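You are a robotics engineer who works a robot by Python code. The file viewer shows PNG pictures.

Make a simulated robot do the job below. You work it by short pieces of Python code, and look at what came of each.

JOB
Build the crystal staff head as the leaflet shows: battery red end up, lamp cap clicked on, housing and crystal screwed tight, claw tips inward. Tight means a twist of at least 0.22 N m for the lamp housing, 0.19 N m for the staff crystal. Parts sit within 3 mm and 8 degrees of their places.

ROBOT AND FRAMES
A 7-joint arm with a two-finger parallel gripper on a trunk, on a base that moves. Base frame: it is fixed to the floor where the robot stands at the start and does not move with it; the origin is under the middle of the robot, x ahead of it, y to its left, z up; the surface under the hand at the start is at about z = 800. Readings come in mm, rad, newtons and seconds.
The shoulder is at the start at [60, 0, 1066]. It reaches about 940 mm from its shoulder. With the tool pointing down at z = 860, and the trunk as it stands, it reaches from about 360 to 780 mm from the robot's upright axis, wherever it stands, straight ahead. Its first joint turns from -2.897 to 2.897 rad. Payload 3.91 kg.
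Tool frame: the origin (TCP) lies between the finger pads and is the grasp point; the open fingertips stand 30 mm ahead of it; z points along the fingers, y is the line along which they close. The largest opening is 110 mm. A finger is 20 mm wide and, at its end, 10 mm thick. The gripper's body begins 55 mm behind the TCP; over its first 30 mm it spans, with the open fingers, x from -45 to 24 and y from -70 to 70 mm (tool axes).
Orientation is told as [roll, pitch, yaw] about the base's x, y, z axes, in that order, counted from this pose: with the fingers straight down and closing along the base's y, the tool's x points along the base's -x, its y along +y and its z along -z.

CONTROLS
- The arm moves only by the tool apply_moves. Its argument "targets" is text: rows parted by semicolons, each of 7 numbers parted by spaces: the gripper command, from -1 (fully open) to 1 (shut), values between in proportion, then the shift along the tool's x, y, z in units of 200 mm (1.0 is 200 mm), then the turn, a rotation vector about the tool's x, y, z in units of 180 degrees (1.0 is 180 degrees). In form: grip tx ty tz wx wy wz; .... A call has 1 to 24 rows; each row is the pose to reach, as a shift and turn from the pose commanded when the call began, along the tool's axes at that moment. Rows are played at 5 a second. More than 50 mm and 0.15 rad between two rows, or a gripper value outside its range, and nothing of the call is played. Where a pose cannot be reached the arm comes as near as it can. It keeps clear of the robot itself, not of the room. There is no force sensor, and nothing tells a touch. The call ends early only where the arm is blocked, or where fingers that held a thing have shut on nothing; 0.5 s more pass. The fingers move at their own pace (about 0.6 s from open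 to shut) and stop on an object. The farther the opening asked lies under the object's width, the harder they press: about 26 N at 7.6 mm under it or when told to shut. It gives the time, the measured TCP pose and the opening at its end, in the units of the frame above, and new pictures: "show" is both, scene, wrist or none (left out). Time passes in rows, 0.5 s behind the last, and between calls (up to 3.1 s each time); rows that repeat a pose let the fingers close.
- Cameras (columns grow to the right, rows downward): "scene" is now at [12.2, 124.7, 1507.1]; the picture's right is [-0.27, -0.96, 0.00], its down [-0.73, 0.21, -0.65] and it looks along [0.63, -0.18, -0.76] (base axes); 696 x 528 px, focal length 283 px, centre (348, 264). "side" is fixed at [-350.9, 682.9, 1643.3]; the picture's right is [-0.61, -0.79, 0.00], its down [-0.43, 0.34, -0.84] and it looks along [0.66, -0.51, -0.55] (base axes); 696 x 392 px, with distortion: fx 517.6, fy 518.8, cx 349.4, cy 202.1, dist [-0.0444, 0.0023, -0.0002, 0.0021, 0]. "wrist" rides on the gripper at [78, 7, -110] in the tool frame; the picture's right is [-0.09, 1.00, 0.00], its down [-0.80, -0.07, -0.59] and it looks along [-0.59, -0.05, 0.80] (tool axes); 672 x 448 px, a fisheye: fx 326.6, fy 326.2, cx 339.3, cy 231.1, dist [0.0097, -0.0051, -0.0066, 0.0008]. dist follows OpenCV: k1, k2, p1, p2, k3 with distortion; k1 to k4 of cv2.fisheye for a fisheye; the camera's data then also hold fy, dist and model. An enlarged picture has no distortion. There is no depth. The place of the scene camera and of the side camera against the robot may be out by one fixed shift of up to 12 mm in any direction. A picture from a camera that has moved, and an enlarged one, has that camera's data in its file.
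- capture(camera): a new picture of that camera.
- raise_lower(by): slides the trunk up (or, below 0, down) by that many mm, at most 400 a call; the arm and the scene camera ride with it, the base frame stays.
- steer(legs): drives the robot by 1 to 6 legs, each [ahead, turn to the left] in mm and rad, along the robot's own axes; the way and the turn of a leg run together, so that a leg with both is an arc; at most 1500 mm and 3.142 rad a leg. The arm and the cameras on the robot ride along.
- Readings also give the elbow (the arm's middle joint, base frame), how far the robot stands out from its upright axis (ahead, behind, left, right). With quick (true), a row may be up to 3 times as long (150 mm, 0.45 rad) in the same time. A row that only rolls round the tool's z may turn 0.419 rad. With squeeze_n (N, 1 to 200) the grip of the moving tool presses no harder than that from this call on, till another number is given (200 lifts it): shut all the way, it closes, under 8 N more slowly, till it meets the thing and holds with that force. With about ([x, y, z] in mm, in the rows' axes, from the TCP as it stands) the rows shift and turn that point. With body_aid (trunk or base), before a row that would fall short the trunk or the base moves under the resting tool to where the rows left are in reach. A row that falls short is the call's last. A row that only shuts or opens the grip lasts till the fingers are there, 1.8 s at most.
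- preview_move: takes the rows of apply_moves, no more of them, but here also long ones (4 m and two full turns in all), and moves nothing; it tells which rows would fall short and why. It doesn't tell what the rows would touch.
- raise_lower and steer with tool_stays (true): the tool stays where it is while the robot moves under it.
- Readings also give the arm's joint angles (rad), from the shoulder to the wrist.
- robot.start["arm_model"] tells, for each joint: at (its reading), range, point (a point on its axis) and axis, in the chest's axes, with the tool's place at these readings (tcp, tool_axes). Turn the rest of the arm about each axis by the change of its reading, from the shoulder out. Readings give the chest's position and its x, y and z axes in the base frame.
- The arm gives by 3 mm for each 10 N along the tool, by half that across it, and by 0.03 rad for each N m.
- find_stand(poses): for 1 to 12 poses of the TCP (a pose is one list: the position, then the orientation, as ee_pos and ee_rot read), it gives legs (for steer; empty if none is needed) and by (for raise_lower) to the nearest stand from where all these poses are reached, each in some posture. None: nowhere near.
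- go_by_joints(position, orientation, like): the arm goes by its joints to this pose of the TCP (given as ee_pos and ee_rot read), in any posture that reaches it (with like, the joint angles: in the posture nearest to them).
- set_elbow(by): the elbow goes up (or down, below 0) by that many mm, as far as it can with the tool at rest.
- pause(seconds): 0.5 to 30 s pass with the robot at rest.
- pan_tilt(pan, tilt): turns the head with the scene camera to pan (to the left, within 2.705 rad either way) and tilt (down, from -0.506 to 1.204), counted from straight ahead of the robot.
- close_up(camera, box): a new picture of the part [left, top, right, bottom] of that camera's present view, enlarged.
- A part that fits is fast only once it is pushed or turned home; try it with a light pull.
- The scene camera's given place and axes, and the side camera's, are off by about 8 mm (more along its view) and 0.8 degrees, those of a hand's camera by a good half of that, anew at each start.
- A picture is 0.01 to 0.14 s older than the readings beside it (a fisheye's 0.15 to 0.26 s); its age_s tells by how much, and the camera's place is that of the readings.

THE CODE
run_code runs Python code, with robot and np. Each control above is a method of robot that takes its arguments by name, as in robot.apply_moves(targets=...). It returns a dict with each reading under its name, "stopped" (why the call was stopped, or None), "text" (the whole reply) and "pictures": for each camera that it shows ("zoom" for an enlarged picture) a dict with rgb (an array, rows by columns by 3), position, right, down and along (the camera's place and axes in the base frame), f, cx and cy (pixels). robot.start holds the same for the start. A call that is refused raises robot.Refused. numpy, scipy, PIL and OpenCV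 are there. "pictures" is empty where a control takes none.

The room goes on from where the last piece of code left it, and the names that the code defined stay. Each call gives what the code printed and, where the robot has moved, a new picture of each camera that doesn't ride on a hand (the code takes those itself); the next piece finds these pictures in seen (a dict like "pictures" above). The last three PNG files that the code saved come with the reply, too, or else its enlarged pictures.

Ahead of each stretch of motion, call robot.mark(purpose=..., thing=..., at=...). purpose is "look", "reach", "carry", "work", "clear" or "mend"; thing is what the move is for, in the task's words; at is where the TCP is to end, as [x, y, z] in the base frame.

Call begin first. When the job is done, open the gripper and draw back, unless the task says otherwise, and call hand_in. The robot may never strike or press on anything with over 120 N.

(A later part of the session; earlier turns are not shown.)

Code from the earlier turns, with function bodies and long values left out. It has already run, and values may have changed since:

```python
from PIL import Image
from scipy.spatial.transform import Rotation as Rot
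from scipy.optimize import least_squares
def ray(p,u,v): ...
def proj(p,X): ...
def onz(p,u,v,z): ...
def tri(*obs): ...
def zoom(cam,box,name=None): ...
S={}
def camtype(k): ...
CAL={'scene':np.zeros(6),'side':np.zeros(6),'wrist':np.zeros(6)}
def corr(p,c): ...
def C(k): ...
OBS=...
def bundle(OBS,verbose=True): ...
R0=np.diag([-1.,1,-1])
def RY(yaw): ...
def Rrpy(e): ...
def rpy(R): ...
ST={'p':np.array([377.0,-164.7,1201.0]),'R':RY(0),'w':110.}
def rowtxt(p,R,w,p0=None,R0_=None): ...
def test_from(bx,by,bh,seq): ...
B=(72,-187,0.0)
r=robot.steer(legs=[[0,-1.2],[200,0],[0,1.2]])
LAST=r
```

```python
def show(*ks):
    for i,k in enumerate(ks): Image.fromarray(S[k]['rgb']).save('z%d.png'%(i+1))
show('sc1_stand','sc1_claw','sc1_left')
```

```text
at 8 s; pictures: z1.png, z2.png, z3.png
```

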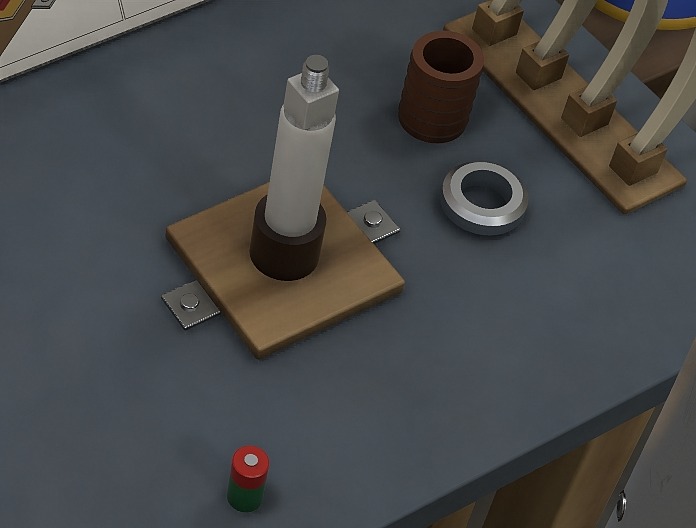

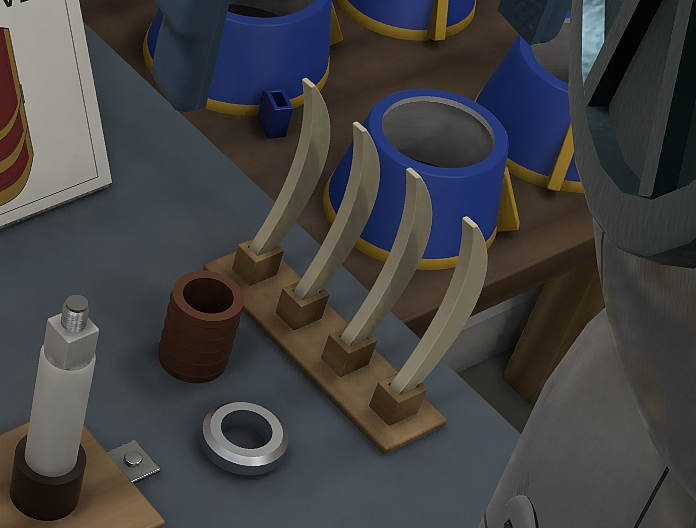

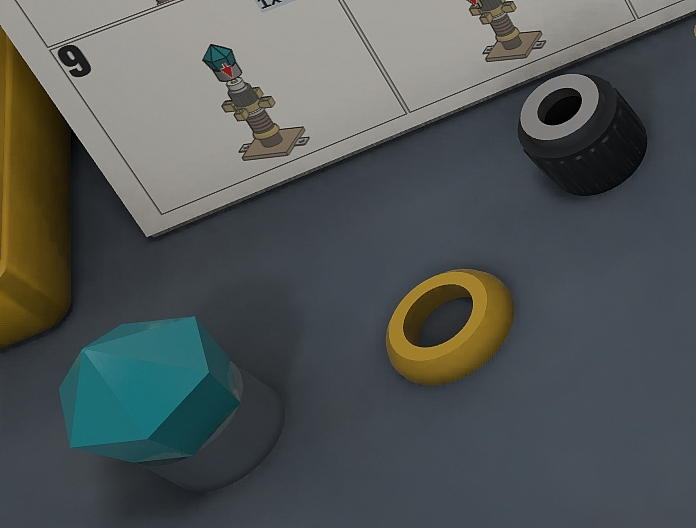

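```python
def add(k,**kw):
    for n,(u,v) in kw.items():
        OBS.setdefault(n,[]); OBS[n]=[o for o in OBS[n] if o[0]!=k]+[(k,u,v)]
add('w1_stand',stud=(343.5,570),boltN=(506.5,276.5),boltF=(131,390))
add('sc_stand',boltF=(357,256));add('sd_stand',boltF=(387,265))
add('sc1_stand',stud=(316,63),boltN=(189.5,300.5),boltF=(372.5,218),bat=(251,460),grip=(447.5,55.5),silver=(486.5,185.5))
add('w1_claw',grip=(523,352),silver=(504.5,128),tip0=(324,653),tip1=(259.5,557))
add('sc1_claw',tip0=(309,82.5),tip1=(359,127),tip2=(413,173),tip3=(470,222))
add('sd_claw',tip0=(272,46.5),tip1=(336,65.5),tip2=(402,85.5),tip3=(469,106))
add('w1_hub',hub=(281,291),hubA=(280,384),hubB=(176,322.5),hubC=(280.5,186),hubD=(388,255),led=(270,567.5))
add('sc1_left',gold=(438,315),hous=(560,107),crtip=(84,348),leafBL=(148,236))
for n in ['c1','c2','c3']: OBS.pop(n)
def poseid(k):
    a=k.split('_')[0]
    return 'sd' if a.startswith('sd') else 'sc0' if a=='sc' else a
PC={}
def C(k): return corr(corr(S[k],PC.get(poseid(k),np.zeros(6))),CAL[camtype(k)])
def bundle(OBS,verbose=True):
    names=[n for n in OBS if len(OBS[n])>1];X0=np.array([tri(*[(C(k),u,v) for k,u,v in OBS[n]])[0] for n in names])
    ids=sorted({poseid(k) for n in names for k,u,v in OBS[n]}-{'sd'});ni=len(ids)
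    byk={}
    for i,n in enumerate(names):
        for k,u,v in OBS[n]: byk.setdefault(k,[]).append((i,u,v))
    byk={k:np.array(v) for k,v in byk.items()}
    def f(x):
        cal={'scene':x[:6],'side':x[6:12],'wrist':x[12:18]};pc=x[18:18+6*ni].reshape(-1,6);X=x[18+6*ni:].reshape(-1,3);r=[]
        pcd=dict(zip(ids,pc))
        for k,a in byk.items():
            c=corr(corr(S[k],pcd.get(poseid(k),np.zeros(6))),cal[camtype(k)])
            r.append(((proj(c,X[a[:,0].astype(int)])-a[:,1:])/0.7).ravel())
        r+=[x[:3]/9,x[3:6]/0.01,x[6:9]/9,x[9:12]/0.01,x[12:15]/3,x[15:18]/0.005,(pc[:,:3]/0.6).ravel(),(pc[:,3:]/0.001).ravel()]
        return np.concatenate(r)
    x0=np.concatenate([CAL['scene'],CAL['side'],CAL['wrist']]+[PC.get(i,np.zeros(6)) for i in ids]+[X0.ravel()])
    s=least_squares(f,x0,loss='soft_l1',f_scale=2.5,x_scale='jac')
    x=s.x;CAL.update({'scene':x[:6],'side':x[6:12],'wrist':x[12:18]});PC.update(dict(zip(ids,x[18:18+6*ni].reshape(-1,6))))
    P=dict(zip(names,x[18+6*ni:].reshape(-1,3)))
    cov=np.linalg.inv(s.jac.T@s.jac);sd=np.sqrt(np.diag(cov))
    if verbose:
        for k in CAL: print(k,CAL[k][:3],CAL[k][3:]*1000)
        print('wrist sd',sd[12:15],sd[15:18]*1000)
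        for i in ids: print(i,PC[i][:3],PC[i][3:]*1000)
        for j,n in enumerate(names): print(n,P[n].round(1),sd[18+6*ni+3*j:21+6*ni+3*j].round(1),'maxres',max(np.abs(proj(C(k),P[n])[0]-[u,v]).max() for k,u,v in OBS[n]).round(1))
    return P
P=bundle(OBS)
S['w1_fl']=zoom('wrist',[150,160,270,280],'z1')
S['w1_fr']=zoom('wrist',[420,140,540,260],'z2')
Image.fromarray(S['w1_bat']['rgb']).save('z3.png')
```

```text
scene [ 6.023 -0.213 -1.359] [-4.417  5.587  2.491]
side [-0.524 -2.482 -7.   ] [7.29  0.279 2.617]
wrist [ 0.326 -0.014  0.958] [1.596 3.464 1.057]
wrist sd [2.778 2.761 2.797] [3.892 3.264 2.959]
sc0 [ 0.017 -0.074 -0.277] [0.144 0.033 0.304]
sc1 [0.009 0.073 0.271] [-0.188  0.022 -0.279]
w0 [-0.124 -0.183  0.647] [-0.169 -0.693 -0.747]
w1 [ 0.136  0.183 -0.599] [0.233 0.846 0.795]
stud [ 567.5 -341.5  955.5] [3.4 3.2 3.4] maxres 0.5
boltN [ 555.8 -286.9  809.8] [3.7 3.4 3.7] maxres 0.8
bat [ 445.3 -275.9  837.4] [3.6 3.3 3.7] maxres 1.1
hub [536.7 -99.2 823.1] [3.7 3.4 3.6] maxres 0.9
hubA [572.6 -90.8 822.7] [3.7 3.4 3.7] maxres 0.8
hubB [ 545.2 -135.3  823.3] [3.7 3.4 3.6] maxres 0.5
hubC [ 500.6 -107.9  823.3] [3.6 3.3 3.6] maxres 1.1
hubD [527.7 -63.6 823.1] [3.7 3.4 3.6] maxres 0.5
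led [654.4 -74.  818.9] [3.8 3.5 3.9] maxres 0.7
gold [477.7 266.6 815.7] [3.8 3.6 3.9] maxres 0.3
hous [545.7 211.  845.5] [3.8 3.5 3.9] maxres 0.6
crtip [456.  350.5 894.1] [3.8 3.6 3.8] maxres 0.6
leafBL [556.6 397.1 805.2] [4.1 3.9 4.3] maxres 0.7
leaf2BL [695.7 -62.  808.2] [4.  3.5 4. ] maxres 0.5
grip [ 639.6 -459.7  856.8] [3.9 3.6 3.9] maxres 1.0
silver [ 574.4 -458.6  820.6] [3.8 3.6 3.9] maxres 3.0
boltF [ 579.5 -397.5  811. ] [3.8 3.5 3.8] maxres 0.7
tip0 [ 687.3 -519.3  950.3] [4.  3.6 4. ] maxres 1.3
tip1 [ 648.7 -528.4  949.8] [3.9 3.6 3.9] maxres 0.4
tip2 [ 609.8 -537.   949.9] [3.9 3.7 4. ] maxres 0.0
tip3 [ 571.5 -546.2  949.3] [3.8 3.7 3.9] maxres 0.2
at 8 s; pictures: z1.png, z2.png, z3.png
```

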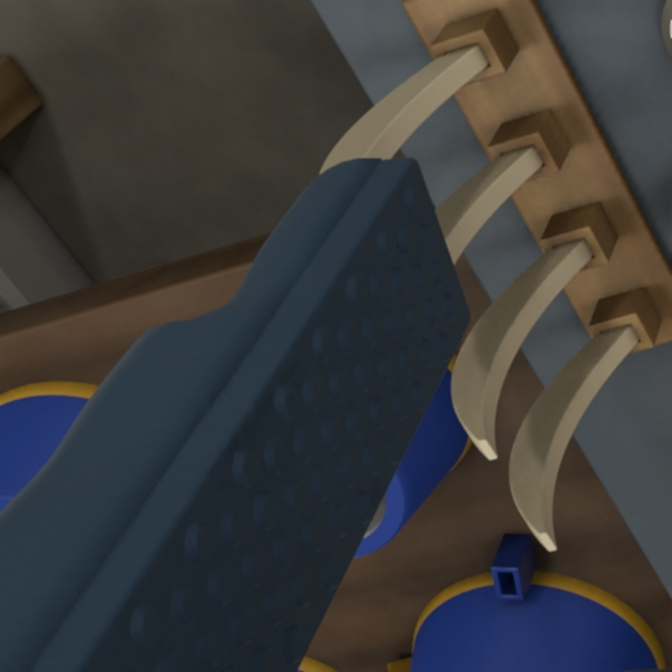

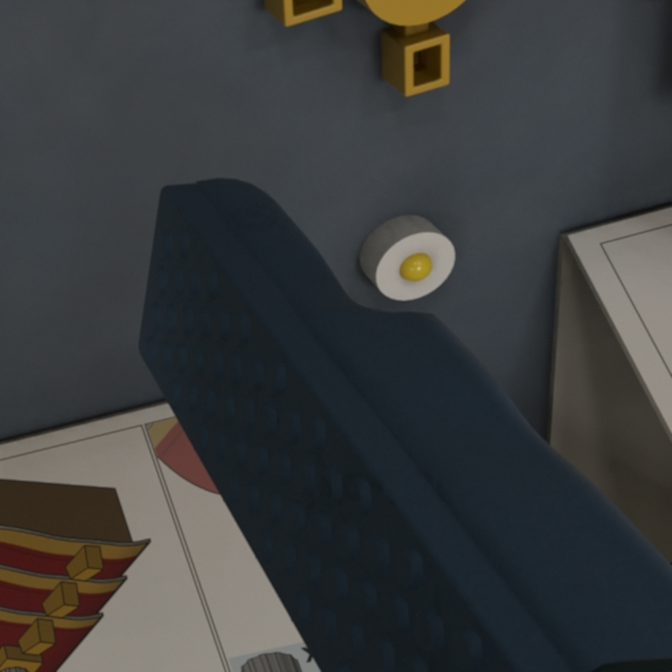

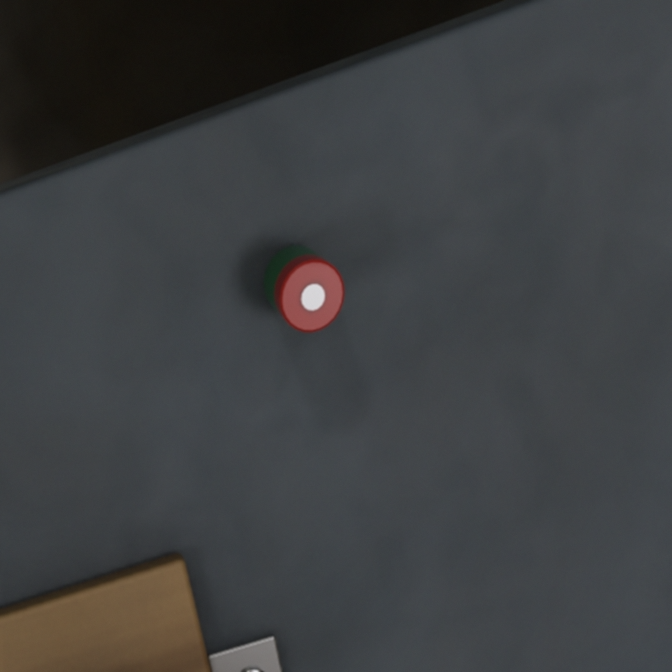

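```python
add('w1_bat',bat=(313,297))
def orth(p):
    R=np.stack([p['right'],p['down'],p['along']],1);U,_,Vt=np.linalg.svd(R);return U@Vt
print(RY(0.0).T@orth(S['w0']),RY(0.002).T@orth(S['w1']))
az=0.0893;el=np.arctan2(0.5950,0.8037)
WR=Rot.from_euler('z',az).as_matrix()@np.array([[0,-np.cos(el),-np.sin(el)],[1,0,0],[0,-np.sin(el),np.cos(el)]])
WP=np.array([78.,7,-110]);print(WR)
def CT(k):
    q=dict(S[k]);q['position']=WP;q['right'],q['down'],q['along']=WR.T
    return corr(q,CAL['wrist'])
def ony(p,u,v,y):
    o,d=ray(p,u,v);return o+d*(y-o[1])/d[1]
for k,u,v,y in [('w1_fl',414,159,-54.9),('w1_fl',471,318,-54.9),('w1_fr',162,187,54.9),('w1_fr',138.5,345,54.9),('w1_fl',298,660,-54.9),('w1_fr',312,660,54.9)]:
    print(ony(CT(k),u,v,y))
def circ(c,r,n=72):
    t=np.linspace(0,2*np.pi,n+1);return np.array(c)+r*np.stack([np.cos(t),np.sin(t),0*t],1)
def dia(k,z,*pts):
    Q=np.array([onz(C(k),u,v,z) for u,v in pts])
    A=np.c_[2*Q[:,:2],np.ones(len(Q))];s=np.linalg.lstsq(A,(Q[:,:2]**2).sum(1),rcond=None)[0]
    return s[:2].round(1),round(2*np.sqrt(s[2]+s[0]**2+s[1]**2),1)
print('gold in',dia('sd_left',815.7,(353,245),(417,243),(385,223),(385,266)))
print('gold top out',dia('sd_left',815.7,(340,245),(430,243),(385,214),(385,275)))
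print('gold out',dia('sd_left',806,(330,270),(444,267),(385,307)))
print('grip in',dia('w1_claw',856.8,(483,348),(562,355),(520,318),(525,386)))
print('grip out',dia('w1_claw',856.8,(468,348),(579,355),(520,303),(525,398)))
print('silver in',dia('w1_claw',820.6,(464,124),(545,131),(502,90),(507,166)))
print('silver out',dia('w1_claw',815,(439,115),(575,125),(510,185)))
print('shaft',dia('w1_stand',925,(281,510),(389,505),(333,457)))
print('stud',dia('w1_stand',955.5,(319,570),(368,570),(343,550),(344,591)))
print('sq',[onz(C('w1_stand'),u,v,943).round(1) for u,v in [(295,518),(366,501),(384,562),(313,582)]])
print('hubsq',[onz(C('w1_hub'),u,v,823.1).round(1) for u,v in [(255,274),(308,258),(307,308),(255,323)]])
print('hub out',dia('w1_hub',823.1,(221,300),(342,278),(295,230),(268,348)))
print('led',dia('w1_hub',817,(234,573),(306,560),(277,536),(262,598)))
print('bat',dia('w1_bat',837,(280,298),(343,292),(313,262),(310,330)))
print('hous in',dia('sd_left',845.5,(388,60),(429,58),(408,47),(408,72)))
print('hous top',dia('sd_left',845.5,(372,61),(444,58),(408,37),(408,82)))
```

```text
[[-0.089 -0.8   -0.593]
 [ 0.996 -0.072 -0.053]
 [-0.    -0.595  0.804]] [[-0.089 -0.801 -0.592]
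 [ 0.996 -0.071 -0.054]
 [ 0.001 -0.595  0.804]]
[[-0.089 -0.801 -0.593]
 [ 0.996 -0.072 -0.053]
 [ 0.    -0.595  0.804]]
[ 14.291 -54.9    22.661]
[ -4.529 -54.9    22.796]
[13.062 54.9   24.641]
[-5.666 54.9   25.121]
[ -4.443 -54.9   -26.324]
[ -6.171  54.9   -24.441]
gold in (array([477.4, 266.6]), np.float64(27.1))
gold top out (array([477.5, 266.6]), np.float64(38.3))
gold out (array([474. , 268.4]), np.float64(48.6))
grip in (array([ 639.7, -459.9]), np.float64(26.8))
grip out (array([ 639.4, -459.5]), np.float64(37.6))
silver in (array([ 574.4, -458.6]), np.float64(26.9))
silver out (array([ 574.6, -458.5]), np.float64(45.6))
shaft (array([ 566.8, -341.9]), np.float64(25.7))
stud (array([ 567.6, -341.5]), np.float64(10.7))
sq [array([ 559.9, -351.5,  943. ]), array([ 557.1, -335.2,  943. ]), array([ 572.9, -331.7,  943. ]), array([ 576.6, -348.4,  943. ])]
hubsq [array([ 530.1, -110. ,  823.1]), array([526. , -92.2, 823.1]), array([544.2, -88.1, 823.1]), array([ 548.1, -106. ,  823.1])]
hub out (array([536.9, -99.1]), np.float64(42.4))
led (array([655.3, -73.2]), np.float64(29.3))
bat (array([ 445.2, -275.4]), np.float64(16.0))
hous in (array([545.8, 210.8]), np.float64(18.1))
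hous top (array([546. , 210.9]), np.float64(32.1))
at 8 s; pictures: none, as the robot has not moved
```

```python
ST['yaw']=0.002
LOG=[]
def plan(wps,vmax=46,blend=70,acc=16,vend=None,wmax=0.14):
    # wps: list of (pos,yaw,width); smooth path, eased at both ends
    Q=[np.r_[ST['p'],ST['yaw'],ST['w']]]+[np.r_[np.array(p,float),y,w] for p,y,w in wps]
    D=[Q[0]]
    for i in range(1,len(Q)-1):
        a,b,c=Q[i-1],Q[i],Q[i+1];la=np.linalg.norm((b-a)[:3]);lc=np.linalg.norm((c-b)[:3])
        fa=min(blend/max(la,1e-6),0.5);fc=min(blend/max(lc,1e-6),0.5)
        s=b+(a-b)*fa;e=b+(c-b)*fc
        for t in np.linspace(0,1,21): D.append((1-t)**2*s+2*t*(1-t)*b+t*t*e)
    D.append(Q[-1]);D=np.array(D)
    d=np.diff(D,axis=0);ds=np.maximum(np.linalg.norm(d[:,:3],axis=1),np.abs(d[:,3])*vmax/wmax)+1e-9
    s=np.r_[0,np.cumsum(ds)];L=s[-1];dec=acc if vend is None else vend
    for n in range(1,400):
        i=np.arange(n);v=np.minimum(np.minimum((i+1)*acc,(n-i)*dec),vmax)
        if v.sum()>=L: break
    ss=np.cumsum(v)*L/v.sum()
    return np.stack([np.interp(ss,s,D[:,j]) for j in range(5)],1)
def play(rows,quiet=False,**kw):
    global LAST
    for i in range(0,len(rows),24):
        ch=rows[i:i+24]
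        r=robot.apply_moves(targets='; '.join(rowtxt(q[:3],RY(q[3]),q[4]) for q in ch),**kw)
        q=ch[-1];ST.update(p=np.array(q[:3],float),yaw=float(q[3]),R=RY(q[3]),w=float(q[4]));LAST=r
        LOG.append((ST['p'].copy(),ST['yaw'],r))
        if not quiet: print('rows',len(ch),'cmd',ST['p'].round(2),round(ST['yaw'],3),'d',(np.array(r['ee_pos'])-ST['p']).round(1),'rot',r['ee_rot'],'w',r['gripper_width'],'q',r['joint angles'],'trunk',r['trunk travel left (down, up)'],'t',r['time_s'])
        if r['stopped']: print('STOPPED',r['text']);raise RuntimeError('stopped')
    return r
def go(*wps,kw={},**k): return play(plan(list(wps),**k),**kw)
def prev(rows):
    idx=np.unique(np.linspace(0,len(rows)-1,min(24,len(rows))).round().astype(int))
    print(len(rows),robot.preview_move(targets='; '.join(rowtxt(q[:3],RY(q[3]),q[4]) for q in np.array(rows)[idx]))['text'])
POSE={}
def snap(pid,name='z1'):
    S[pid]=robot.capture(camera='wrist')['pictures']['wrist']
    if name: Image.fromarray(S[pid]['rgb']).save(name+'.png')
    Rc=orth(S[pid])@WR.T;pc=S[pid]['position']-Rc@WP
    POSE[pid]=dict(cmd=ST['p'].copy(),yaw=ST['yaw'],ee=np.array(LAST['ee_pos']),rot=np.array(LAST['ee_rot']),pc=pc,Rc=Rc,q=LAST['joint angles'],w=LAST['gripper_width'])
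    print(pid,'cam-derived d',(pc-ST['p']).round(1),rpy(Rc).round(4))
def zoomat(k,X,half=56,name=None):
    pid=k.split('_')[0];cam=camtype(k)
    base=pid if pid in S else {'scene':'sc1','side':'sd0'}[cam]
    u,v=proj(C(base),X)[0];H,W=S[base]['rgb'].shape[:2]
    hv=half if cam=='wrist' else half*H/W
    u=np.clip(u,half,W-half);v=np.clip(v,hv,H-hv)
    S[k]=zoom(cam,[u-half,v-hv,u+half,v+hv],name)
robot.mark(purpose='reach',thing='gold ring',at=[478,267,838])
rows=plan([((490,150,1090),-0.55,80),((477.7,266.6,940),-0.75,72)]);prev(rows)
play(rows)
snap('w2')
zoomat('w2_gold',P['gold'],56,'z2');zoomat('w2_hous',P['hous'],56,'z3')
```

```text
18 every row is in reach
rows 18 cmd [477.7 266.6 940. ] -0.75 d [-1.1  0.2 -0.6] rot [-0.001, 0.003, -0.75] w 72.6 q [-0.66, 0.737, 0.412, 1.541, -0.339, 0.935, 1.93] trunk [-511.0, 99.0] t 11.7
w2 cam-derived d [-0.9 -0.4 -0.3] [ 0.     0.002 -0.75 ]
at 12 s; pictures: scene, side, z1.png, z2.png, z3.png
```

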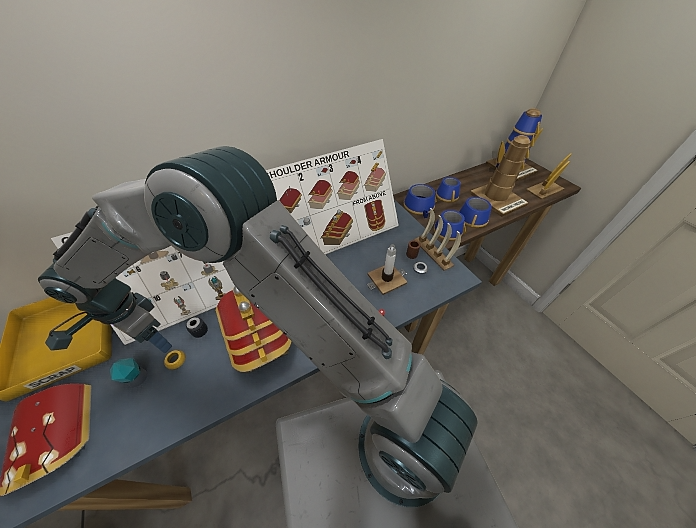

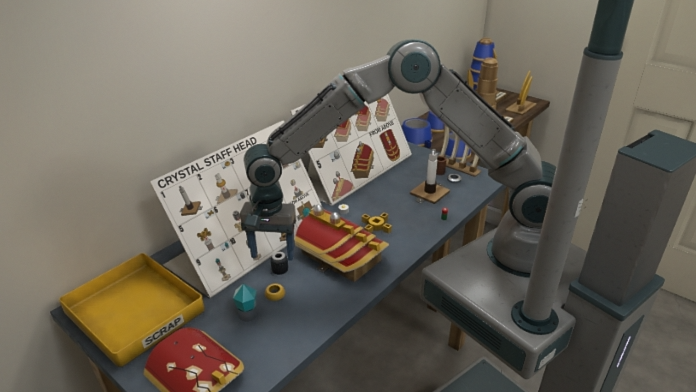

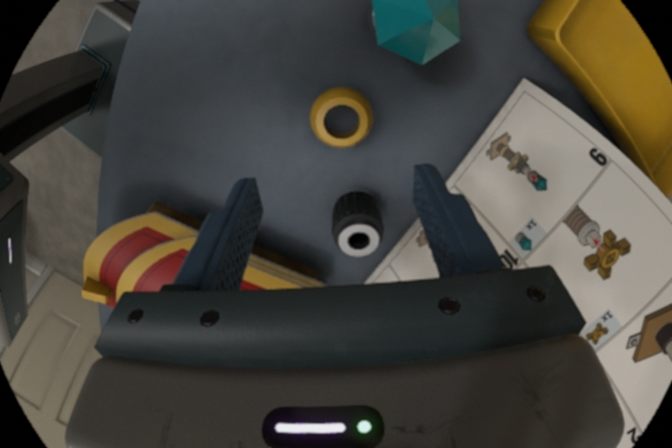

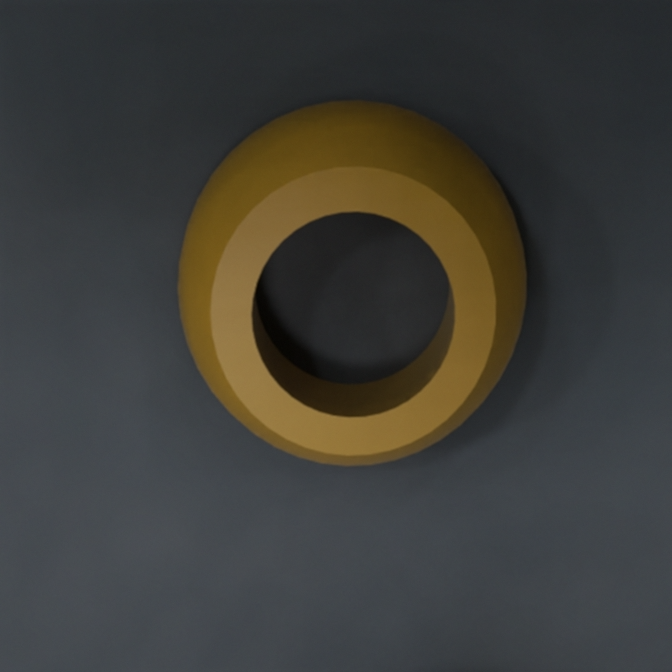

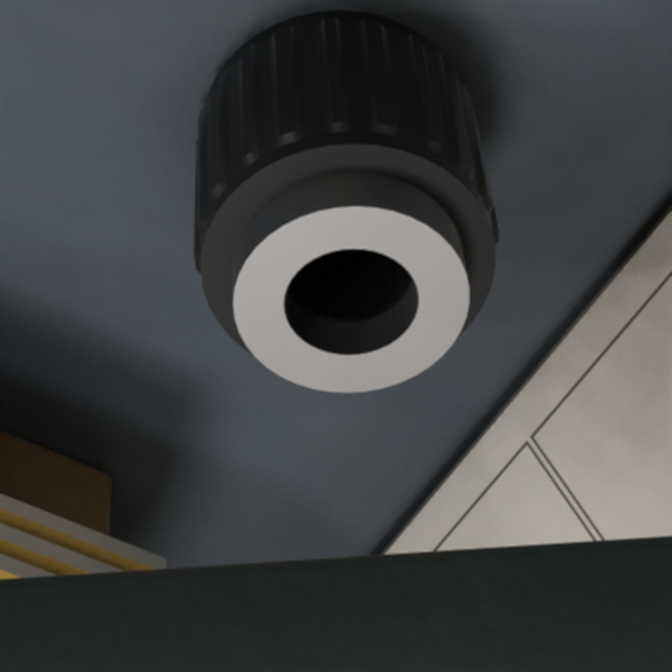

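```python
from scipy.ndimage import map_coordinates,gaussian_filter
_G={}
def sm(k):
    key=(k,id(S[k]['rgb']))
    if key not in _G: _G[key]=gaussian_filter(S[k]['rgb'].astype(float),(0.8,0.8,0))
    return _G[key]
def edges(k,uv,nrm,search,thr=1.5,sign=0):
    im=sm(k);ts=np.arange(-search,search+.01,0.25);pts=uv[:,None,:]+ts[None,:,None]*nrm[:,None,:]
    val=np.stack([map_coordinates(im[...,c],[pts[...,1]-0.5,pts[...,0]-0.5],order=1,mode='nearest') for c in range(3)],-1)
    gv=gaussian_filter(val,(0,3,0),order=(0,1,0),mode='nearest')*4
    g=np.linalg.norm(gv,axis=-1)
    if sign: g=g*(np.sign(gv.sum(-1))==sign)
    j=g.argmax(1);gm=g.max(1);H,W=im.shape[:2]
    e=uv+ts[j][:,None]*nrm
    ok=(gm>thr)&(j>1)&(j<len(ts)-2)&(e[:,0]>2)&(e[:,0]<W-2)&(e[:,1]>2)&(e[:,1]<H-2)
    return e,ok
CIR={}
def fitc(k,c,r,search=8,cam=None,name=None,arc=None,sign=0,fixr=False,thr=1.5,pt=None,verbose=True):
    cam=C(k) if cam is None else cam;c=np.array(c,float)
    t=np.linspace(0,2*np.pi,180,endpoint=False)
    for sr in [search,max(search/2,3),3]:
        U=np.stack([np.cos(t),np.sin(t),0*t],1)
        uv=proj(cam,c+r*U);tn=np.roll(uv,-1,0)-np.roll(uv,1,0);n=np.stack([tn[:,1],-tn[:,0]],1);n/=np.linalg.norm(n,axis=1)[:,None]
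        cu=proj(cam,c)[0];n*=np.sign(((uv-cu)*n).sum(1))[:,None]
        e,ok=edges(k,uv,n,sr,thr,sign)
        if arc is not None:
            a=np.degrees(np.arctan2(-(uv-cu)[:,1],(uv-cu)[:,0]));m=np.zeros(len(a),bool)
            for lo,hi in arc: m|=((a-lo)%360)<=(hi-lo)
            ok&=m
        Q=np.array([onz(cam,u,v,c[2]) for u,v in e[ok]])
        s=least_squares(lambda x:np.hypot(Q[:,0]-x[0],Q[:,1]-x[1])-(r if fixr else x[2]),[c[0],c[1],r],loss='cauchy',f_scale=0.1)
        c[:2]=s.x[:2];r=s.x[2]
    cu=proj(cam,c)[0];dist=np.linalg.norm(c-cam['position'])
    if verbose: print(k,name,'c',c.round(2),'dia',round(2*r,2),'n',ok.sum(),'mad',np.median(np.abs(s.fun)).round(3),'px',cu.round(1))
    if name:
        CIR.setdefault(name,{})[k]=(r/dist,pt or name.split('.')[0])
        if '.' not in name: add(k,**{name:tuple(cu)})
    return c,r
def fitpx(k,z,pts,**kw):
    cam=kw.get('cam') or C(k)
    Q=np.array([onz(cam,u,v,z) for u,v in pts])
    A=np.c_[2*Q[:,:2],np.ones(len(Q))];s=np.linalg.lstsq(A,(Q[:,:2]**2).sum(1),rcond=None)[0]
    return fitc(k,[s[0],s[1],z],np.sqrt(s[2]+s[0]**2+s[1]**2),**kw)
fitpx('w2_gold',815.7,[(252,314),(455,314),(353,212),(353,417)],name='gold',search=5)
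fitpx('w2_hous',845.5,[(285,301),(419,301),(352,249),(352,354)],name='hous',search=5)
for k in ['sc_left','sd_left','w0_left','sc1_left']:
    fitc(k,P['gold'],13.5,4,name='gold');fitc(k,P['hous'],9,4,name='hous')
for k in ['sc_stand','sd_stand','w1_claw','sc1_stand']:
    fitc(k,P['silver'],13.5,5,name='silver');fitc(k,P['grip'],13.5,4,name='grip')
for k in ['w0_stand','w1_stand']:
    fitc(k,P['stud'],5.3,3)
zoomat('w2_leaf',P['leafBL'],56,'z1');zoomat('w2_cr',P['crtip'],56,'z2')
zoomat('sd2_f',[478,267,915],58,'z3');S['sc2']=seen['scene'];zoomat('sc2_f',[478,267,915],58)
S['w2_fl']=zoom('wrist',[190,150,302,262]);S['w2_fr']=zoom('wrist',[370,140,482,252])
print(S['sc1']['position'],S['sc2']['position'])
```

```text
w2_gold gold c [475.77 272.2  815.7 ] dia 27.09 n 180 mad 0.001 px [353.4 318.1]
w2_hous hous c [544.24 216.41 845.5 ] dia 18.2 n 180 mad 0.0 px [351.3 303.1]
sc_left gold c [477.43 266.66 815.67] dia 27.0 n 180 mad 0.001 px [419.1 320.4]
sc_left hous c [545.87 211.07 845.54] dia 18.07 n 180 mad 0.002 px [511.4 141.7]
sd_left gold c [477.39 266.7  815.67] dia 26.95 n 180 mad 0.003 px [384.8 244.4]
sd_left hous c [546.03 210.83 845.54] dia 18.01 n 180 mad 0.001 px [408.1  59.1]
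w0_left gold c [477.73 266.05 815.67] dia 26.5 n 180 mad 0.005 px [237.1 331.2]
w0_left hous c [545.92 211.07 845.54] dia 17.51 n 180 mad 0.018 px [128.5 468.7]
sc1_left gold c [477.51 266.51 815.67] dia 26.95 n 180 mad 0.001 px [438.2 315.5]
sc1_left hous c [545.82 211.04 845.54] dia 18.1 n 180 mad 0.004 px [559.7 106.4]
sc_stand silver c [ 573.58 -458.46  820.6 ] dia 26.82 n 180 mad 0.003 px [461.1 229.8]
sc_stand grip c [ 639.09 -459.45  856.76] dia 26.82 n 180 mad 0.002 px [422.3 109.6]
sd_stand silver c [ 572.76 -456.95  820.6 ] dia 26.81 n 180 mad 0.001 px [475.2 219.8]
sd_stand grip c [ 638.35 -457.79  856.76] dia 26.88 n 180 mad 0.001 px [392.8 113.7]
w1_claw silver c [ 574.57 -458.62  820.6 ] dia 26.63 n 180 mad 0.001 px [504.5 129.1]
w1_claw grip c [ 639.86 -459.95  856.76] dia 26.61 n 180 mad 0.001 px [522.6 352.7]
sc1_stand silver c [ 573.89 -458.48  820.6 ] dia 26.82 n 180 mad 0.001 px [486.6 189.2]
sc1_stand grip c [ 639.35 -459.53  856.76] dia 26.78 n 180 mad 0.001 px [448.3  55.5]
w0_stand None c [ 567.8  -341.56  955.54] dia 11.18 n 180 mad 0.11 px [211.4 539.5]
w1_stand None c [ 567.43 -341.61  955.54] dia 10.69 n 180 mad 0.063 px [342.8 570.2]
[  89.2  -68.7 1507.1] [  89.3  -68.2 1507.4]
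at 12 s; pictures: z1.png, z2.png, z3.png
```

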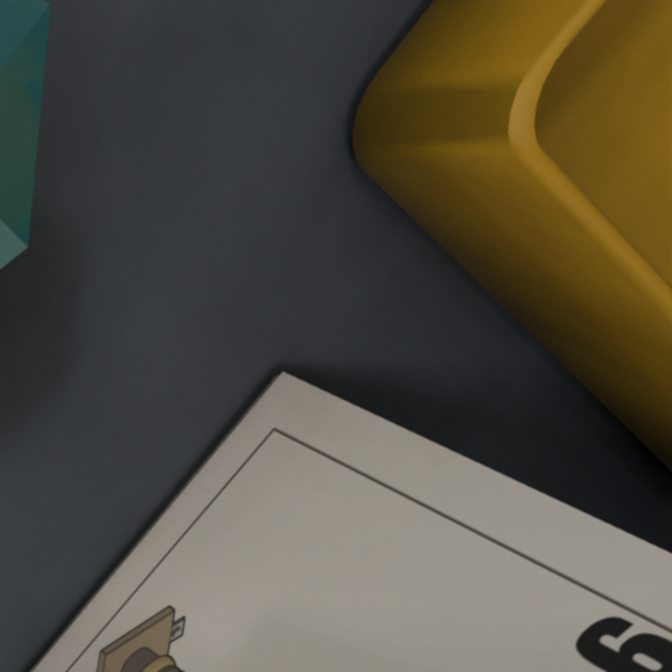

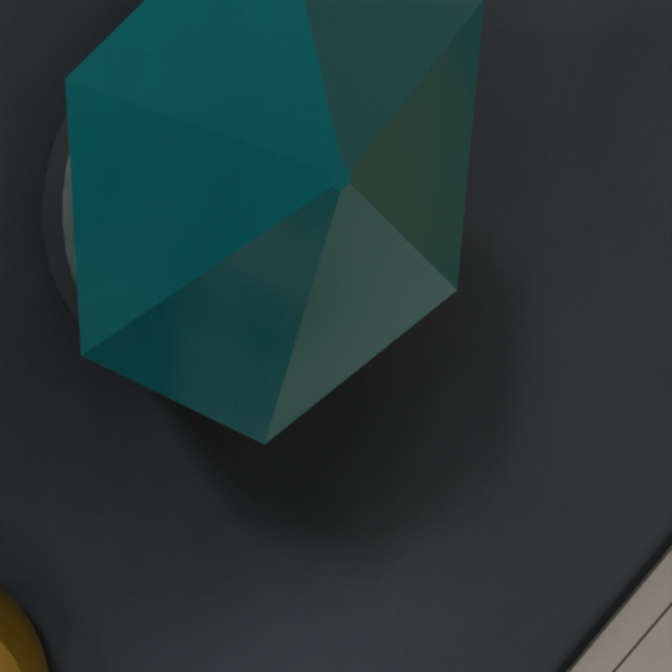

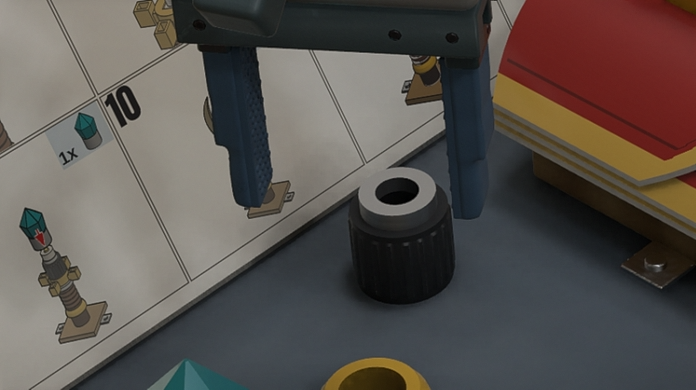

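```python
show('w2_fl','w2_fr','sc2_f')
```

```text
at 12 s; pictures: z1.png, z2.png, z3.png
```

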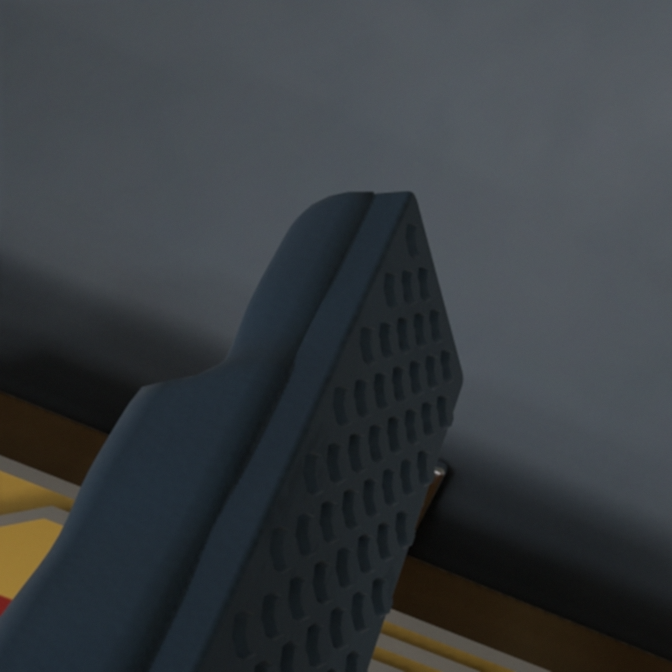

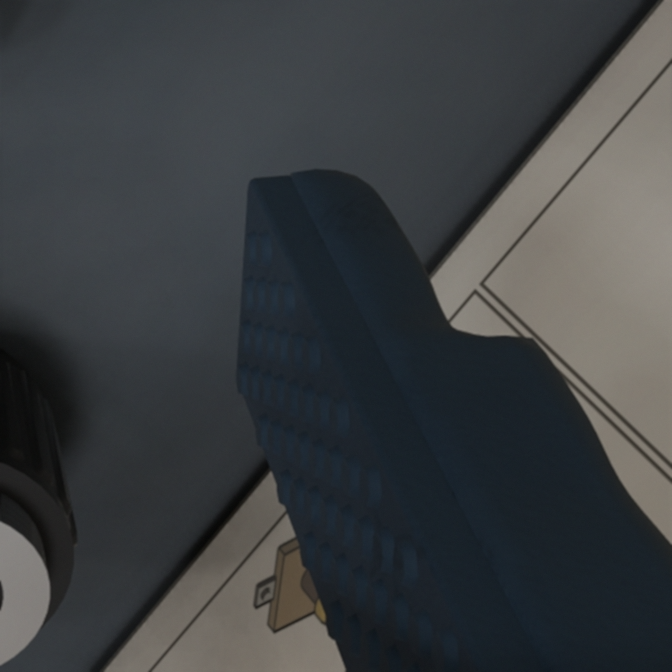

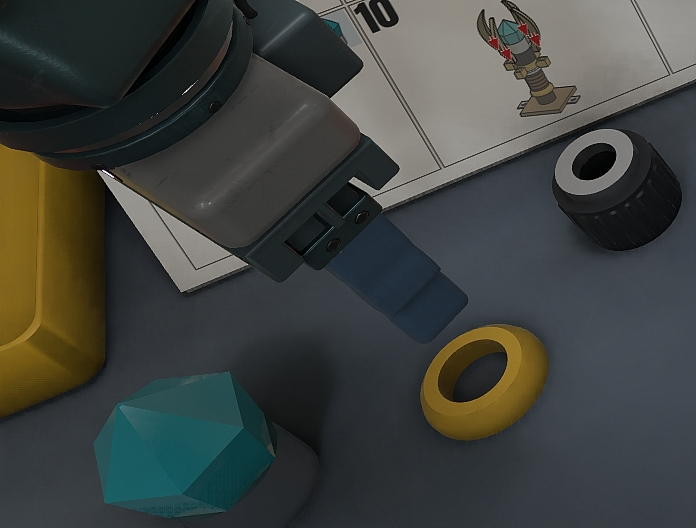

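```python
add('w2_leaf',leafBL=(283,372));add('w2_cr',crtip=(346,183))
FING=[('w1_fl',414,159,1,-1,109.8),('w1_fl',471,318,-1,-1,109.8),('w1_fr',162,187,1,1,109.8),('w1_fr',138.5,345,-1,1,109.8),
      ('w2_fl',413,192,1,-1,72.6),('w2_fl',464,378,-1,-1,72.6),('w2_fr',250,179,1,1,72.6),('w2_fr',237,372,-1,1,72.6)]
def poseid(k):
    a=k.split('_')[0]
    return 'sd' if a.startswith('sd') else 'sc0' if a in('sc','sc0') else 'sc1' if a.startswith('sc') else a
POSE['w0']=dict(ee=np.array([375.9,-164.2,1200.7]),rot=np.array([0,.001,.001]));POSE['w1']=dict(ee=np.array([455.4,-356.5,1200.5]),rot=np.array([0,.001,.003]))
for i in('w0','w1'):
    Rc=orth(S[i])@WR.T;POSE[i].update(Rc=Rc,pc=S[i]['position']-Rc@WP)
def toolpose(i):
    d=POSE[i];R=Rot.from_matrix([d['Rc'],Rrpy(d['rot'])]).mean().as_matrix()
    return (d['ee']+d['pc'])/2,R
def NOM(k):
    i=poseid(k);q=dict(S[k])
    if i=='sc1':
        for f in('position','right','down','along'): q[f]=S['sc1'][f]
    elif i in POSE:
        p,R=toolpose(i);q['position']=p+R@WP;q['right'],q['down'],q['along']=(R@WR).T
    return q
def C(k): return corr(corr(NOM(k),PC.get(poseid(k),np.zeros(6))),CAL[camtype(k)])
FP=np.array([9.7,0.7,29.7]);RAD={}
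def bundle(verbose=True,shown=None):
    global P,FP
    names=[n for n in OBS if len({poseid(o[0]) for o in OBS[n]})>1];X0=np.array([tri(*[(C(k),u,v) for k,u,v in OBS[n]])[0] for n in names])
    ids=sorted({poseid(k) for n in names for k,u,v in OBS[n]}-{'sd'});ni=len(ids)
    byk={}
    for i,n in enumerate(names):
        for k,u,v in OBS[n]: byk.setdefault(k,[]).append((i,u,v,0.3 if (n in CIR and k in CIR[n]) else 0.9))
    byk={k:np.array(v) for k,v in byk.items()};nom={k:NOM(k) for k in byk}
    cn=[n for n in CIR if n in names]
    r0=[np.mean([a*np.linalg.norm(X0[names.index(n)]-C(k)['position']) for k,(a,_) in CIR[n].items()]) for n in cn]
    fn={k:dict(S[k],position=WP,right=WR[:,0],down=WR[:,1],along=WR[:,2]) for k in {f[0] for f in FING}}
    o1=21+6*ni;o2=o1+3*len(names)
    def f(x):
        cal={'scene':x[:6],'side':x[6:12],'wrist':x[12:18]};fp=x[18:21];pc=x[21:o1].reshape(-1,6);X=x[o1:o2].reshape(-1,3);r=[]
        pcd=dict(zip(ids,pc));cc={};cams={}
        for k,a in byk.items():
            i=poseid(k)
            if i not in cc: cc[i]=corr(corr(nom[k],pcd.get(i,np.zeros(6))),cal[camtype(k)])
            c=dict(nom[k]);c.update({g:cc[i][g] for g in('position','right','down','along')});cams[k]=c
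            r.append(((proj(c,X[a[:,0].astype(int)])-a[:,1:3])/a[:,3:]).ravel())
        for n,rad in zip(cn,x[o2:]):
            r.append([(rad/np.linalg.norm(X[names.index(n)]-cams[k]['position'])-a)*S[k]['f']/0.2 for k,(a,_) in CIR[n].items()])
        fc={k:corr(v,cal['wrist']) for k,v in fn.items()}
        for k,u,v,sx,sy,w in FING: r.append((proj(fc[k],[sx*fp[0],sy*(w/2+fp[1]),fp[2]])[0]-[u,v])/2.5)
        r+=[x[:3]/9,x[3:6]/0.01,x[6:9]/9,x[9:12]/0.01,x[12:15]/4,x[15:18]/0.006,(fp-[9.7,0.7,29.7])/[.5,.7,.5],(pc[:,:3]/0.45).ravel(),(pc[:,3:]/0.0008).ravel()]
        return np.concatenate(r)
    x0=np.concatenate([CAL['scene'],CAL['side'],CAL['wrist'],FP]+[PC.get(i,np.zeros(6)) for i in ids]+[X0.ravel(),r0])
    s=least_squares(f,x0,loss='soft_l1',f_scale=2.5,x_scale='jac',max_nfev=25)
    x=s.x;CAL.update({'scene':x[:6],'side':x[6:12],'wrist':x[12:18]});FP=x[18:21];PC.update(dict(zip(ids,x[21:o1].reshape(-1,6))))
    P=dict(zip(names,x[o1:o2].reshape(-1,3)));RAD.update(dict(zip(cn,x[o2:])))
    sd=np.sqrt(np.diag(np.linalg.inv(s.jac.T@s.jac)))
    if verbose:
        print('cost',s.cost,len(s.fun)-len(x))
        for k in CAL: print(k,CAL[k][:3],CAL[k][3:]*1000)
        print('wrist sd',sd[12:15],sd[15:18]*1000,'finger',FP,'dia',{n:round(2*v,2) for n,v in RAD.items()})
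        for i in ids[-5:]: print(i,PC[i][:3],PC[i][3:]*1000)
        for j,n in enumerate(names):
            if shown is None or n in shown: print(n,P[n].round(2),sd[o1+3*j:o1+3+3*j].round(1),'maxres',max(np.abs(proj(C(k),P[n])[0]-[u,v]).max() for k,u,v in OBS[n]).round(1))
import time;t0=time.time();bundle();print(time.time()-t0)
fitpx('w2_gold',P['gold'][2],[(211,312),(496,312),(353,167),(353,455)],search=4)
for dz in (10,11,12,13):
    fitc('w2_gold',P['gold']-[0,0,dz],13.5,8,arc=[(-140,-20)],fixr=True)
fitc('w2_gold',P['gold']-[0,0,10],24,8)
```

```text
cost 35.159840262924384 133
scene [ 4.858 -0.073  0.279] [-5.647  3.134  2.085]
side [-2.494 -0.893 -5.686] [ 6.471 -0.789  2.604]
wrist [0.566 1.012 4.342] [3.268 6.58  1.189]
wrist sd [0.266 0.498 1.245] [2.247 1.487 1.193] finger [ 9.531  1.15  29.113] dia {'gold': np.float64(27.04), 'hous': np.float64(18.12), 'silver': np.float64(26.86), 'grip': np.float64(26.87)}
sc0 [ 0.022 -0.064 -0.208] [-0.02  -0.25   0.253]
sc1 [-0.024  0.079  0.219] [-0.198 -0.072 -0.236]
w0 [0.107 0.067 0.146] [-0.241 -0.01  -0.767]
w1 [ 0.115 -0.15  -0.848] [0.778 0.359 0.576]
w2 [-0.698  0.985  0.515] [-0.568 -0.06   0.122]
stud [ 570.38 -339.41  951.49] [0.9 0.5 1.4] maxres 0.5
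boltN [ 557.97 -284.19  806.12] [1.  0.6 1.5] maxres 1.0
bat [ 446.82 -273.02  835.  ] [0.9 0.5 1.4] maxres 0.6
hub [538.32 -96.1  820.11] [0.8 0.6 1.4] maxres 0.8
hubA [574.17 -87.59 819.75] [0.8 0.6 1.4] maxres 1.0
hubB [ 546.89 -132.22  820.18] [0.8 0.6 1.4] maxres 0.5
hubC [ 502.08 -104.84  820.38] [0.8 0.6 1.3] maxres 1.3
hubD [529.11 -60.35 820.28] [0.8 0.6 1.3] maxres 0.6
led [656.02 -70.65 816.02] [0.9 0.6 1.5] maxres 0.9
gold [478.2  269.99 813.7 ] [0.7 0.7 1.4] maxres 0.2
hous [546.46 214.46 843.78] [0.7 0.7 1.4] maxres 0.1
crtip [456.51 354.11 892.62] [0.7 0.7 1.4] maxres 1.5
leafBL [556.48 400.6  804.08] [0.8 0.9 1.6] maxres 0.9
leaf2BL [696.96 -58.37 805.56] [1.  0.7 1.7] maxres 0.5
grip [ 643.67 -458.32  850.86] [1.1 0.7 1.7] maxres 0.1
silver [ 577.58 -456.99  815.  ] [1.1 0.7 1.6] maxres 0.2
boltF [ 582.05 -395.12  806.94] [1.1 0.7 1.6] maxres 0.8
tip0 [ 690.84 -517.68  945.91] [1.5 1.1 2. ] maxres 1.0
tip1 [ 652.24 -527.01  945.3 ] [1.5 1.1 1.9] maxres 0.5
tip2 [ 613.02 -535.35  945.64] [1.8 1.6 2.1] maxres 0.0
tip3 [ 574.72 -544.7   945.02] [1.7 1.6 2.1] maxres 0.3
3.4043633937835693
w2_gold None c [478.19 269.97 813.7 ] dia 38.06 n 180 mad 0.0 px [353.3 318.1]
w2_gold None c [477.38 270.74 803.7 ] dia 27.0 n 61 mad 0.031 px [351.8 287.3]
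w2_gold None c [477.64 270.5  802.7 ] dia 27.0 n 61 mad 0.001 px [351.9 287.7]
w2_gold None c [477.89 270.25 801.7 ] dia 27.0 n 61 mad 0.002 px [352.  288.2]
w2_gold None c [478.15 270.   800.7 ] dia 27.0 n 61 mad 0.001 px [352.1 288.7]
w2_gold None c [477.96 270.19 803.7 ] dia 48.49 n 180 mad 0.19 px [352.2 293.1]
at 12 s; pictures: none, as the robot has not moved
```

```python
def grip(w,**kw): return play([np.r_[ST['p'],ST['yaw'],w]],**kw)
robot.mark(purpose='reach',thing='gold ring',at=[478.5,270,832])
go(((478.8,270,880),-0.75,68),((478.8,270,831.8),-0.75,66),vend=8)
grip(0,squeeze_n=15)
snap('w3')
zoomat('w3_gold',P['gold'],58,'z2');zoomat('w3_hous',P['hous'],56);zoomat('sd3_g',P['gold'],58,'z3')
```

```text
rows 6 cmd [478.8 270.  831.8] -0.75 d [ 0.5 -2.3 -0.5] rot [-0.001, 0.003, -0.75] w 66.7 q [-0.698, 0.916, 0.351, 1.55, -0.408, 0.75, 1.976] trunk [-511.0, 99.0] t 13.4
rows 1 cmd [478.8 270.  831.8] -0.75 d [ 0.9 -2.5 -0.8] rot [-0.003, 0.001, -0.749] w 0.0 q [-0.7, 0.918, 0.349, 1.55, -0.407, 0.75, 1.974] trunk [-511.0, 99.0] t 16.1
w3 cam-derived d [-0.2 -1.9  0. ] [-0.003  0.    -0.747]
at 16 s; pictures: scene, side, z1.png, z2.png, z3.png
```

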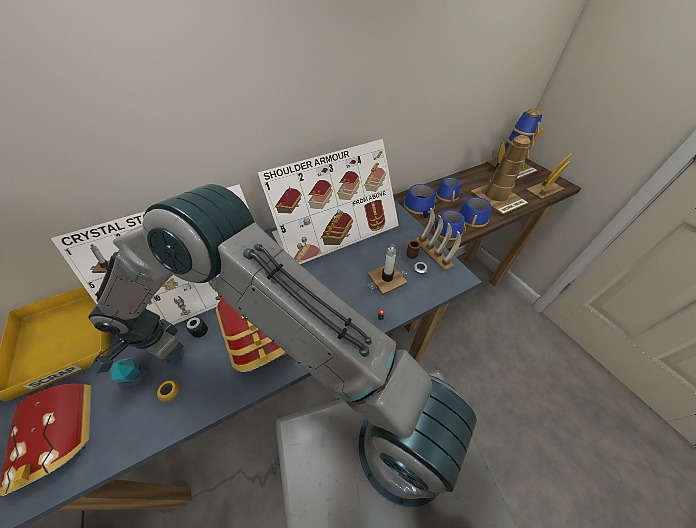

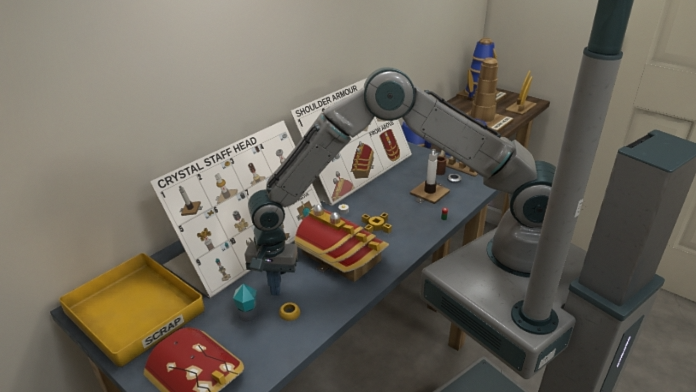

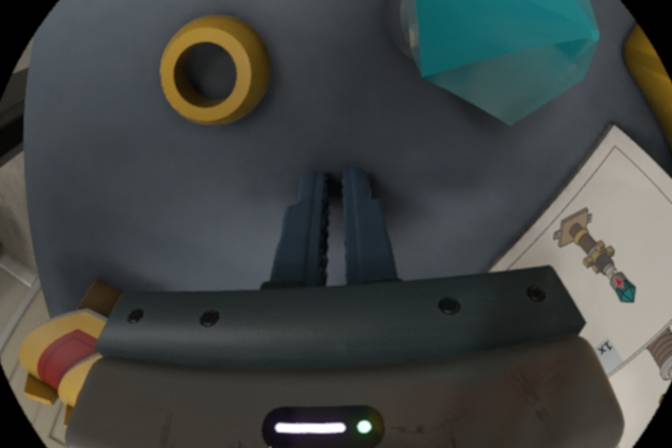

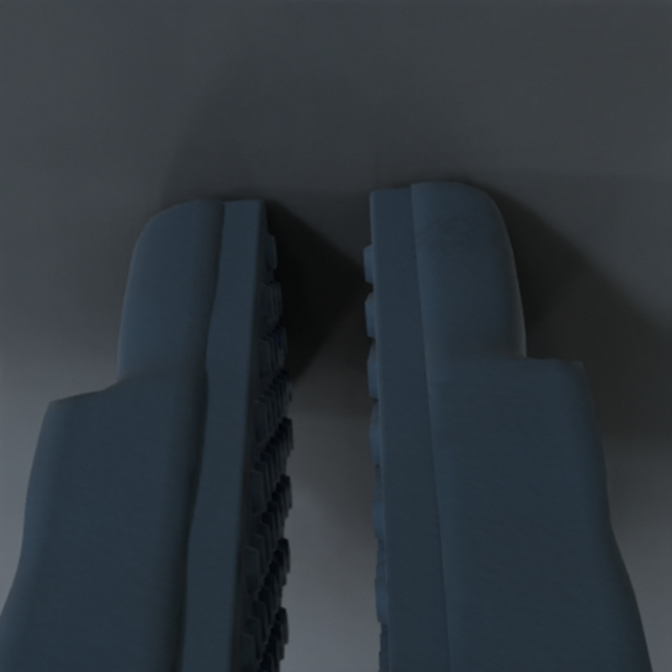

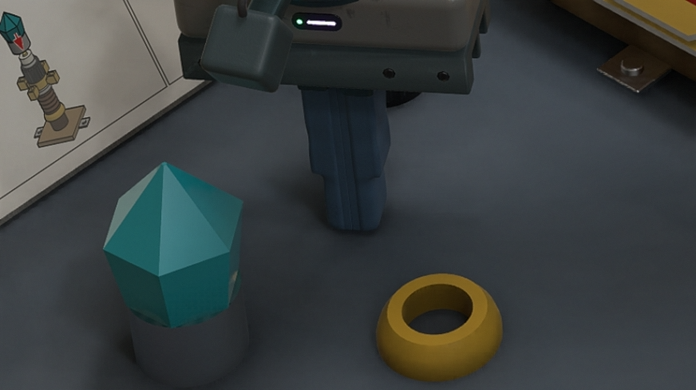

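```python
print(LAST['text'])
S['w3old']=S['w3']
snap('w3')
g2=onz(C('sd3_g'),437,308,813.7);print(g2)
zoomat('w3_gold',g2,70,'z2');zoomat('w3_leaf',P['leafBL'],56,'z3');zoomat('w3_cr',P['crtip'],56);zoomat('w3_f',[479,268,802],56)
zoomat('sd3_g',P['gold'],58);zoomat('sc3_g',g2,58)
```

```text
time_s: 16.1
ee_pos: [479.7, 267.5, 831.0]
ee_rot: [-0.003, 0.001, -0.749]
gripper_width: 0.0
joint angles: [-0.7, 0.918, 0.349, 1.55, -0.407, 0.75, 1.974]
elbow: [375.9, 25.1, 1269.5]
joints allow a turn about the tool's z of: [2.094, -5.411]
trunk travel left (down, up): [-511.0, 99.0]
robot x, y, heading: [75.4, -192.4, 0.006]
stands out: [458.0, 259.0, 544.0, 258.0]
chest position: [77.4, -193.2, 1066.5]
chest axes: [[1.0, 0.0015, 0.0], [-0.0015, 1.0, -0.0002], [0.0, 0.0002, 1.0]]
head pan, tilt: [-0.279, 0.862]
w3 cam-derived d [-0.2 -1.9  0. ] [-0.003  0.    -0.747]
[402.618 276.564 813.7  ]
at 16 s; pictures: z1.png, z2.png, z3.png
```

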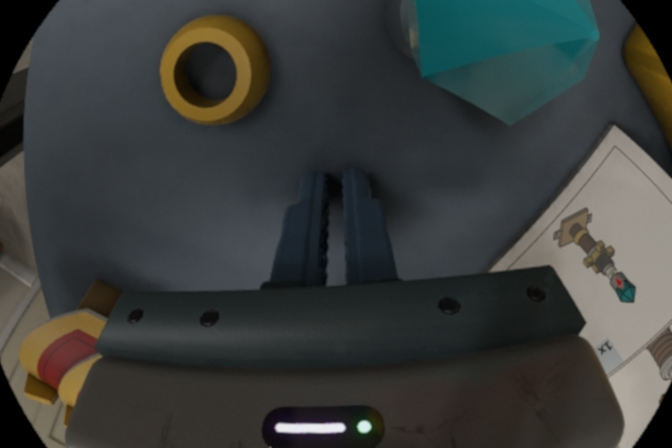

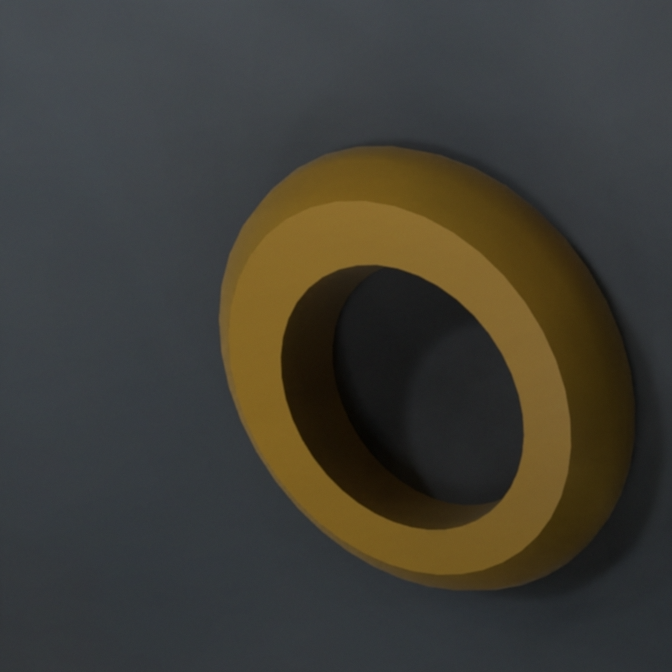

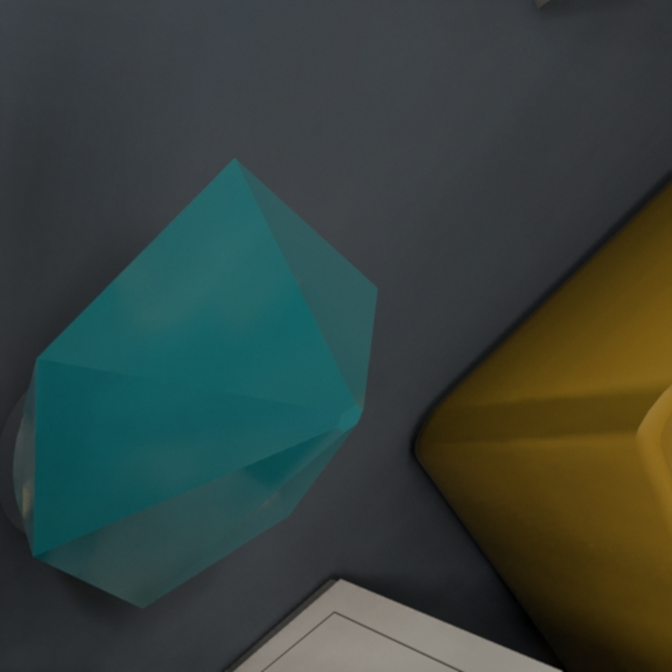

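```python
show('w3_f','w3_cr','sc3_g')
```

```text
at 16 s; pictures: z1.png, z2.png, z3.png
```

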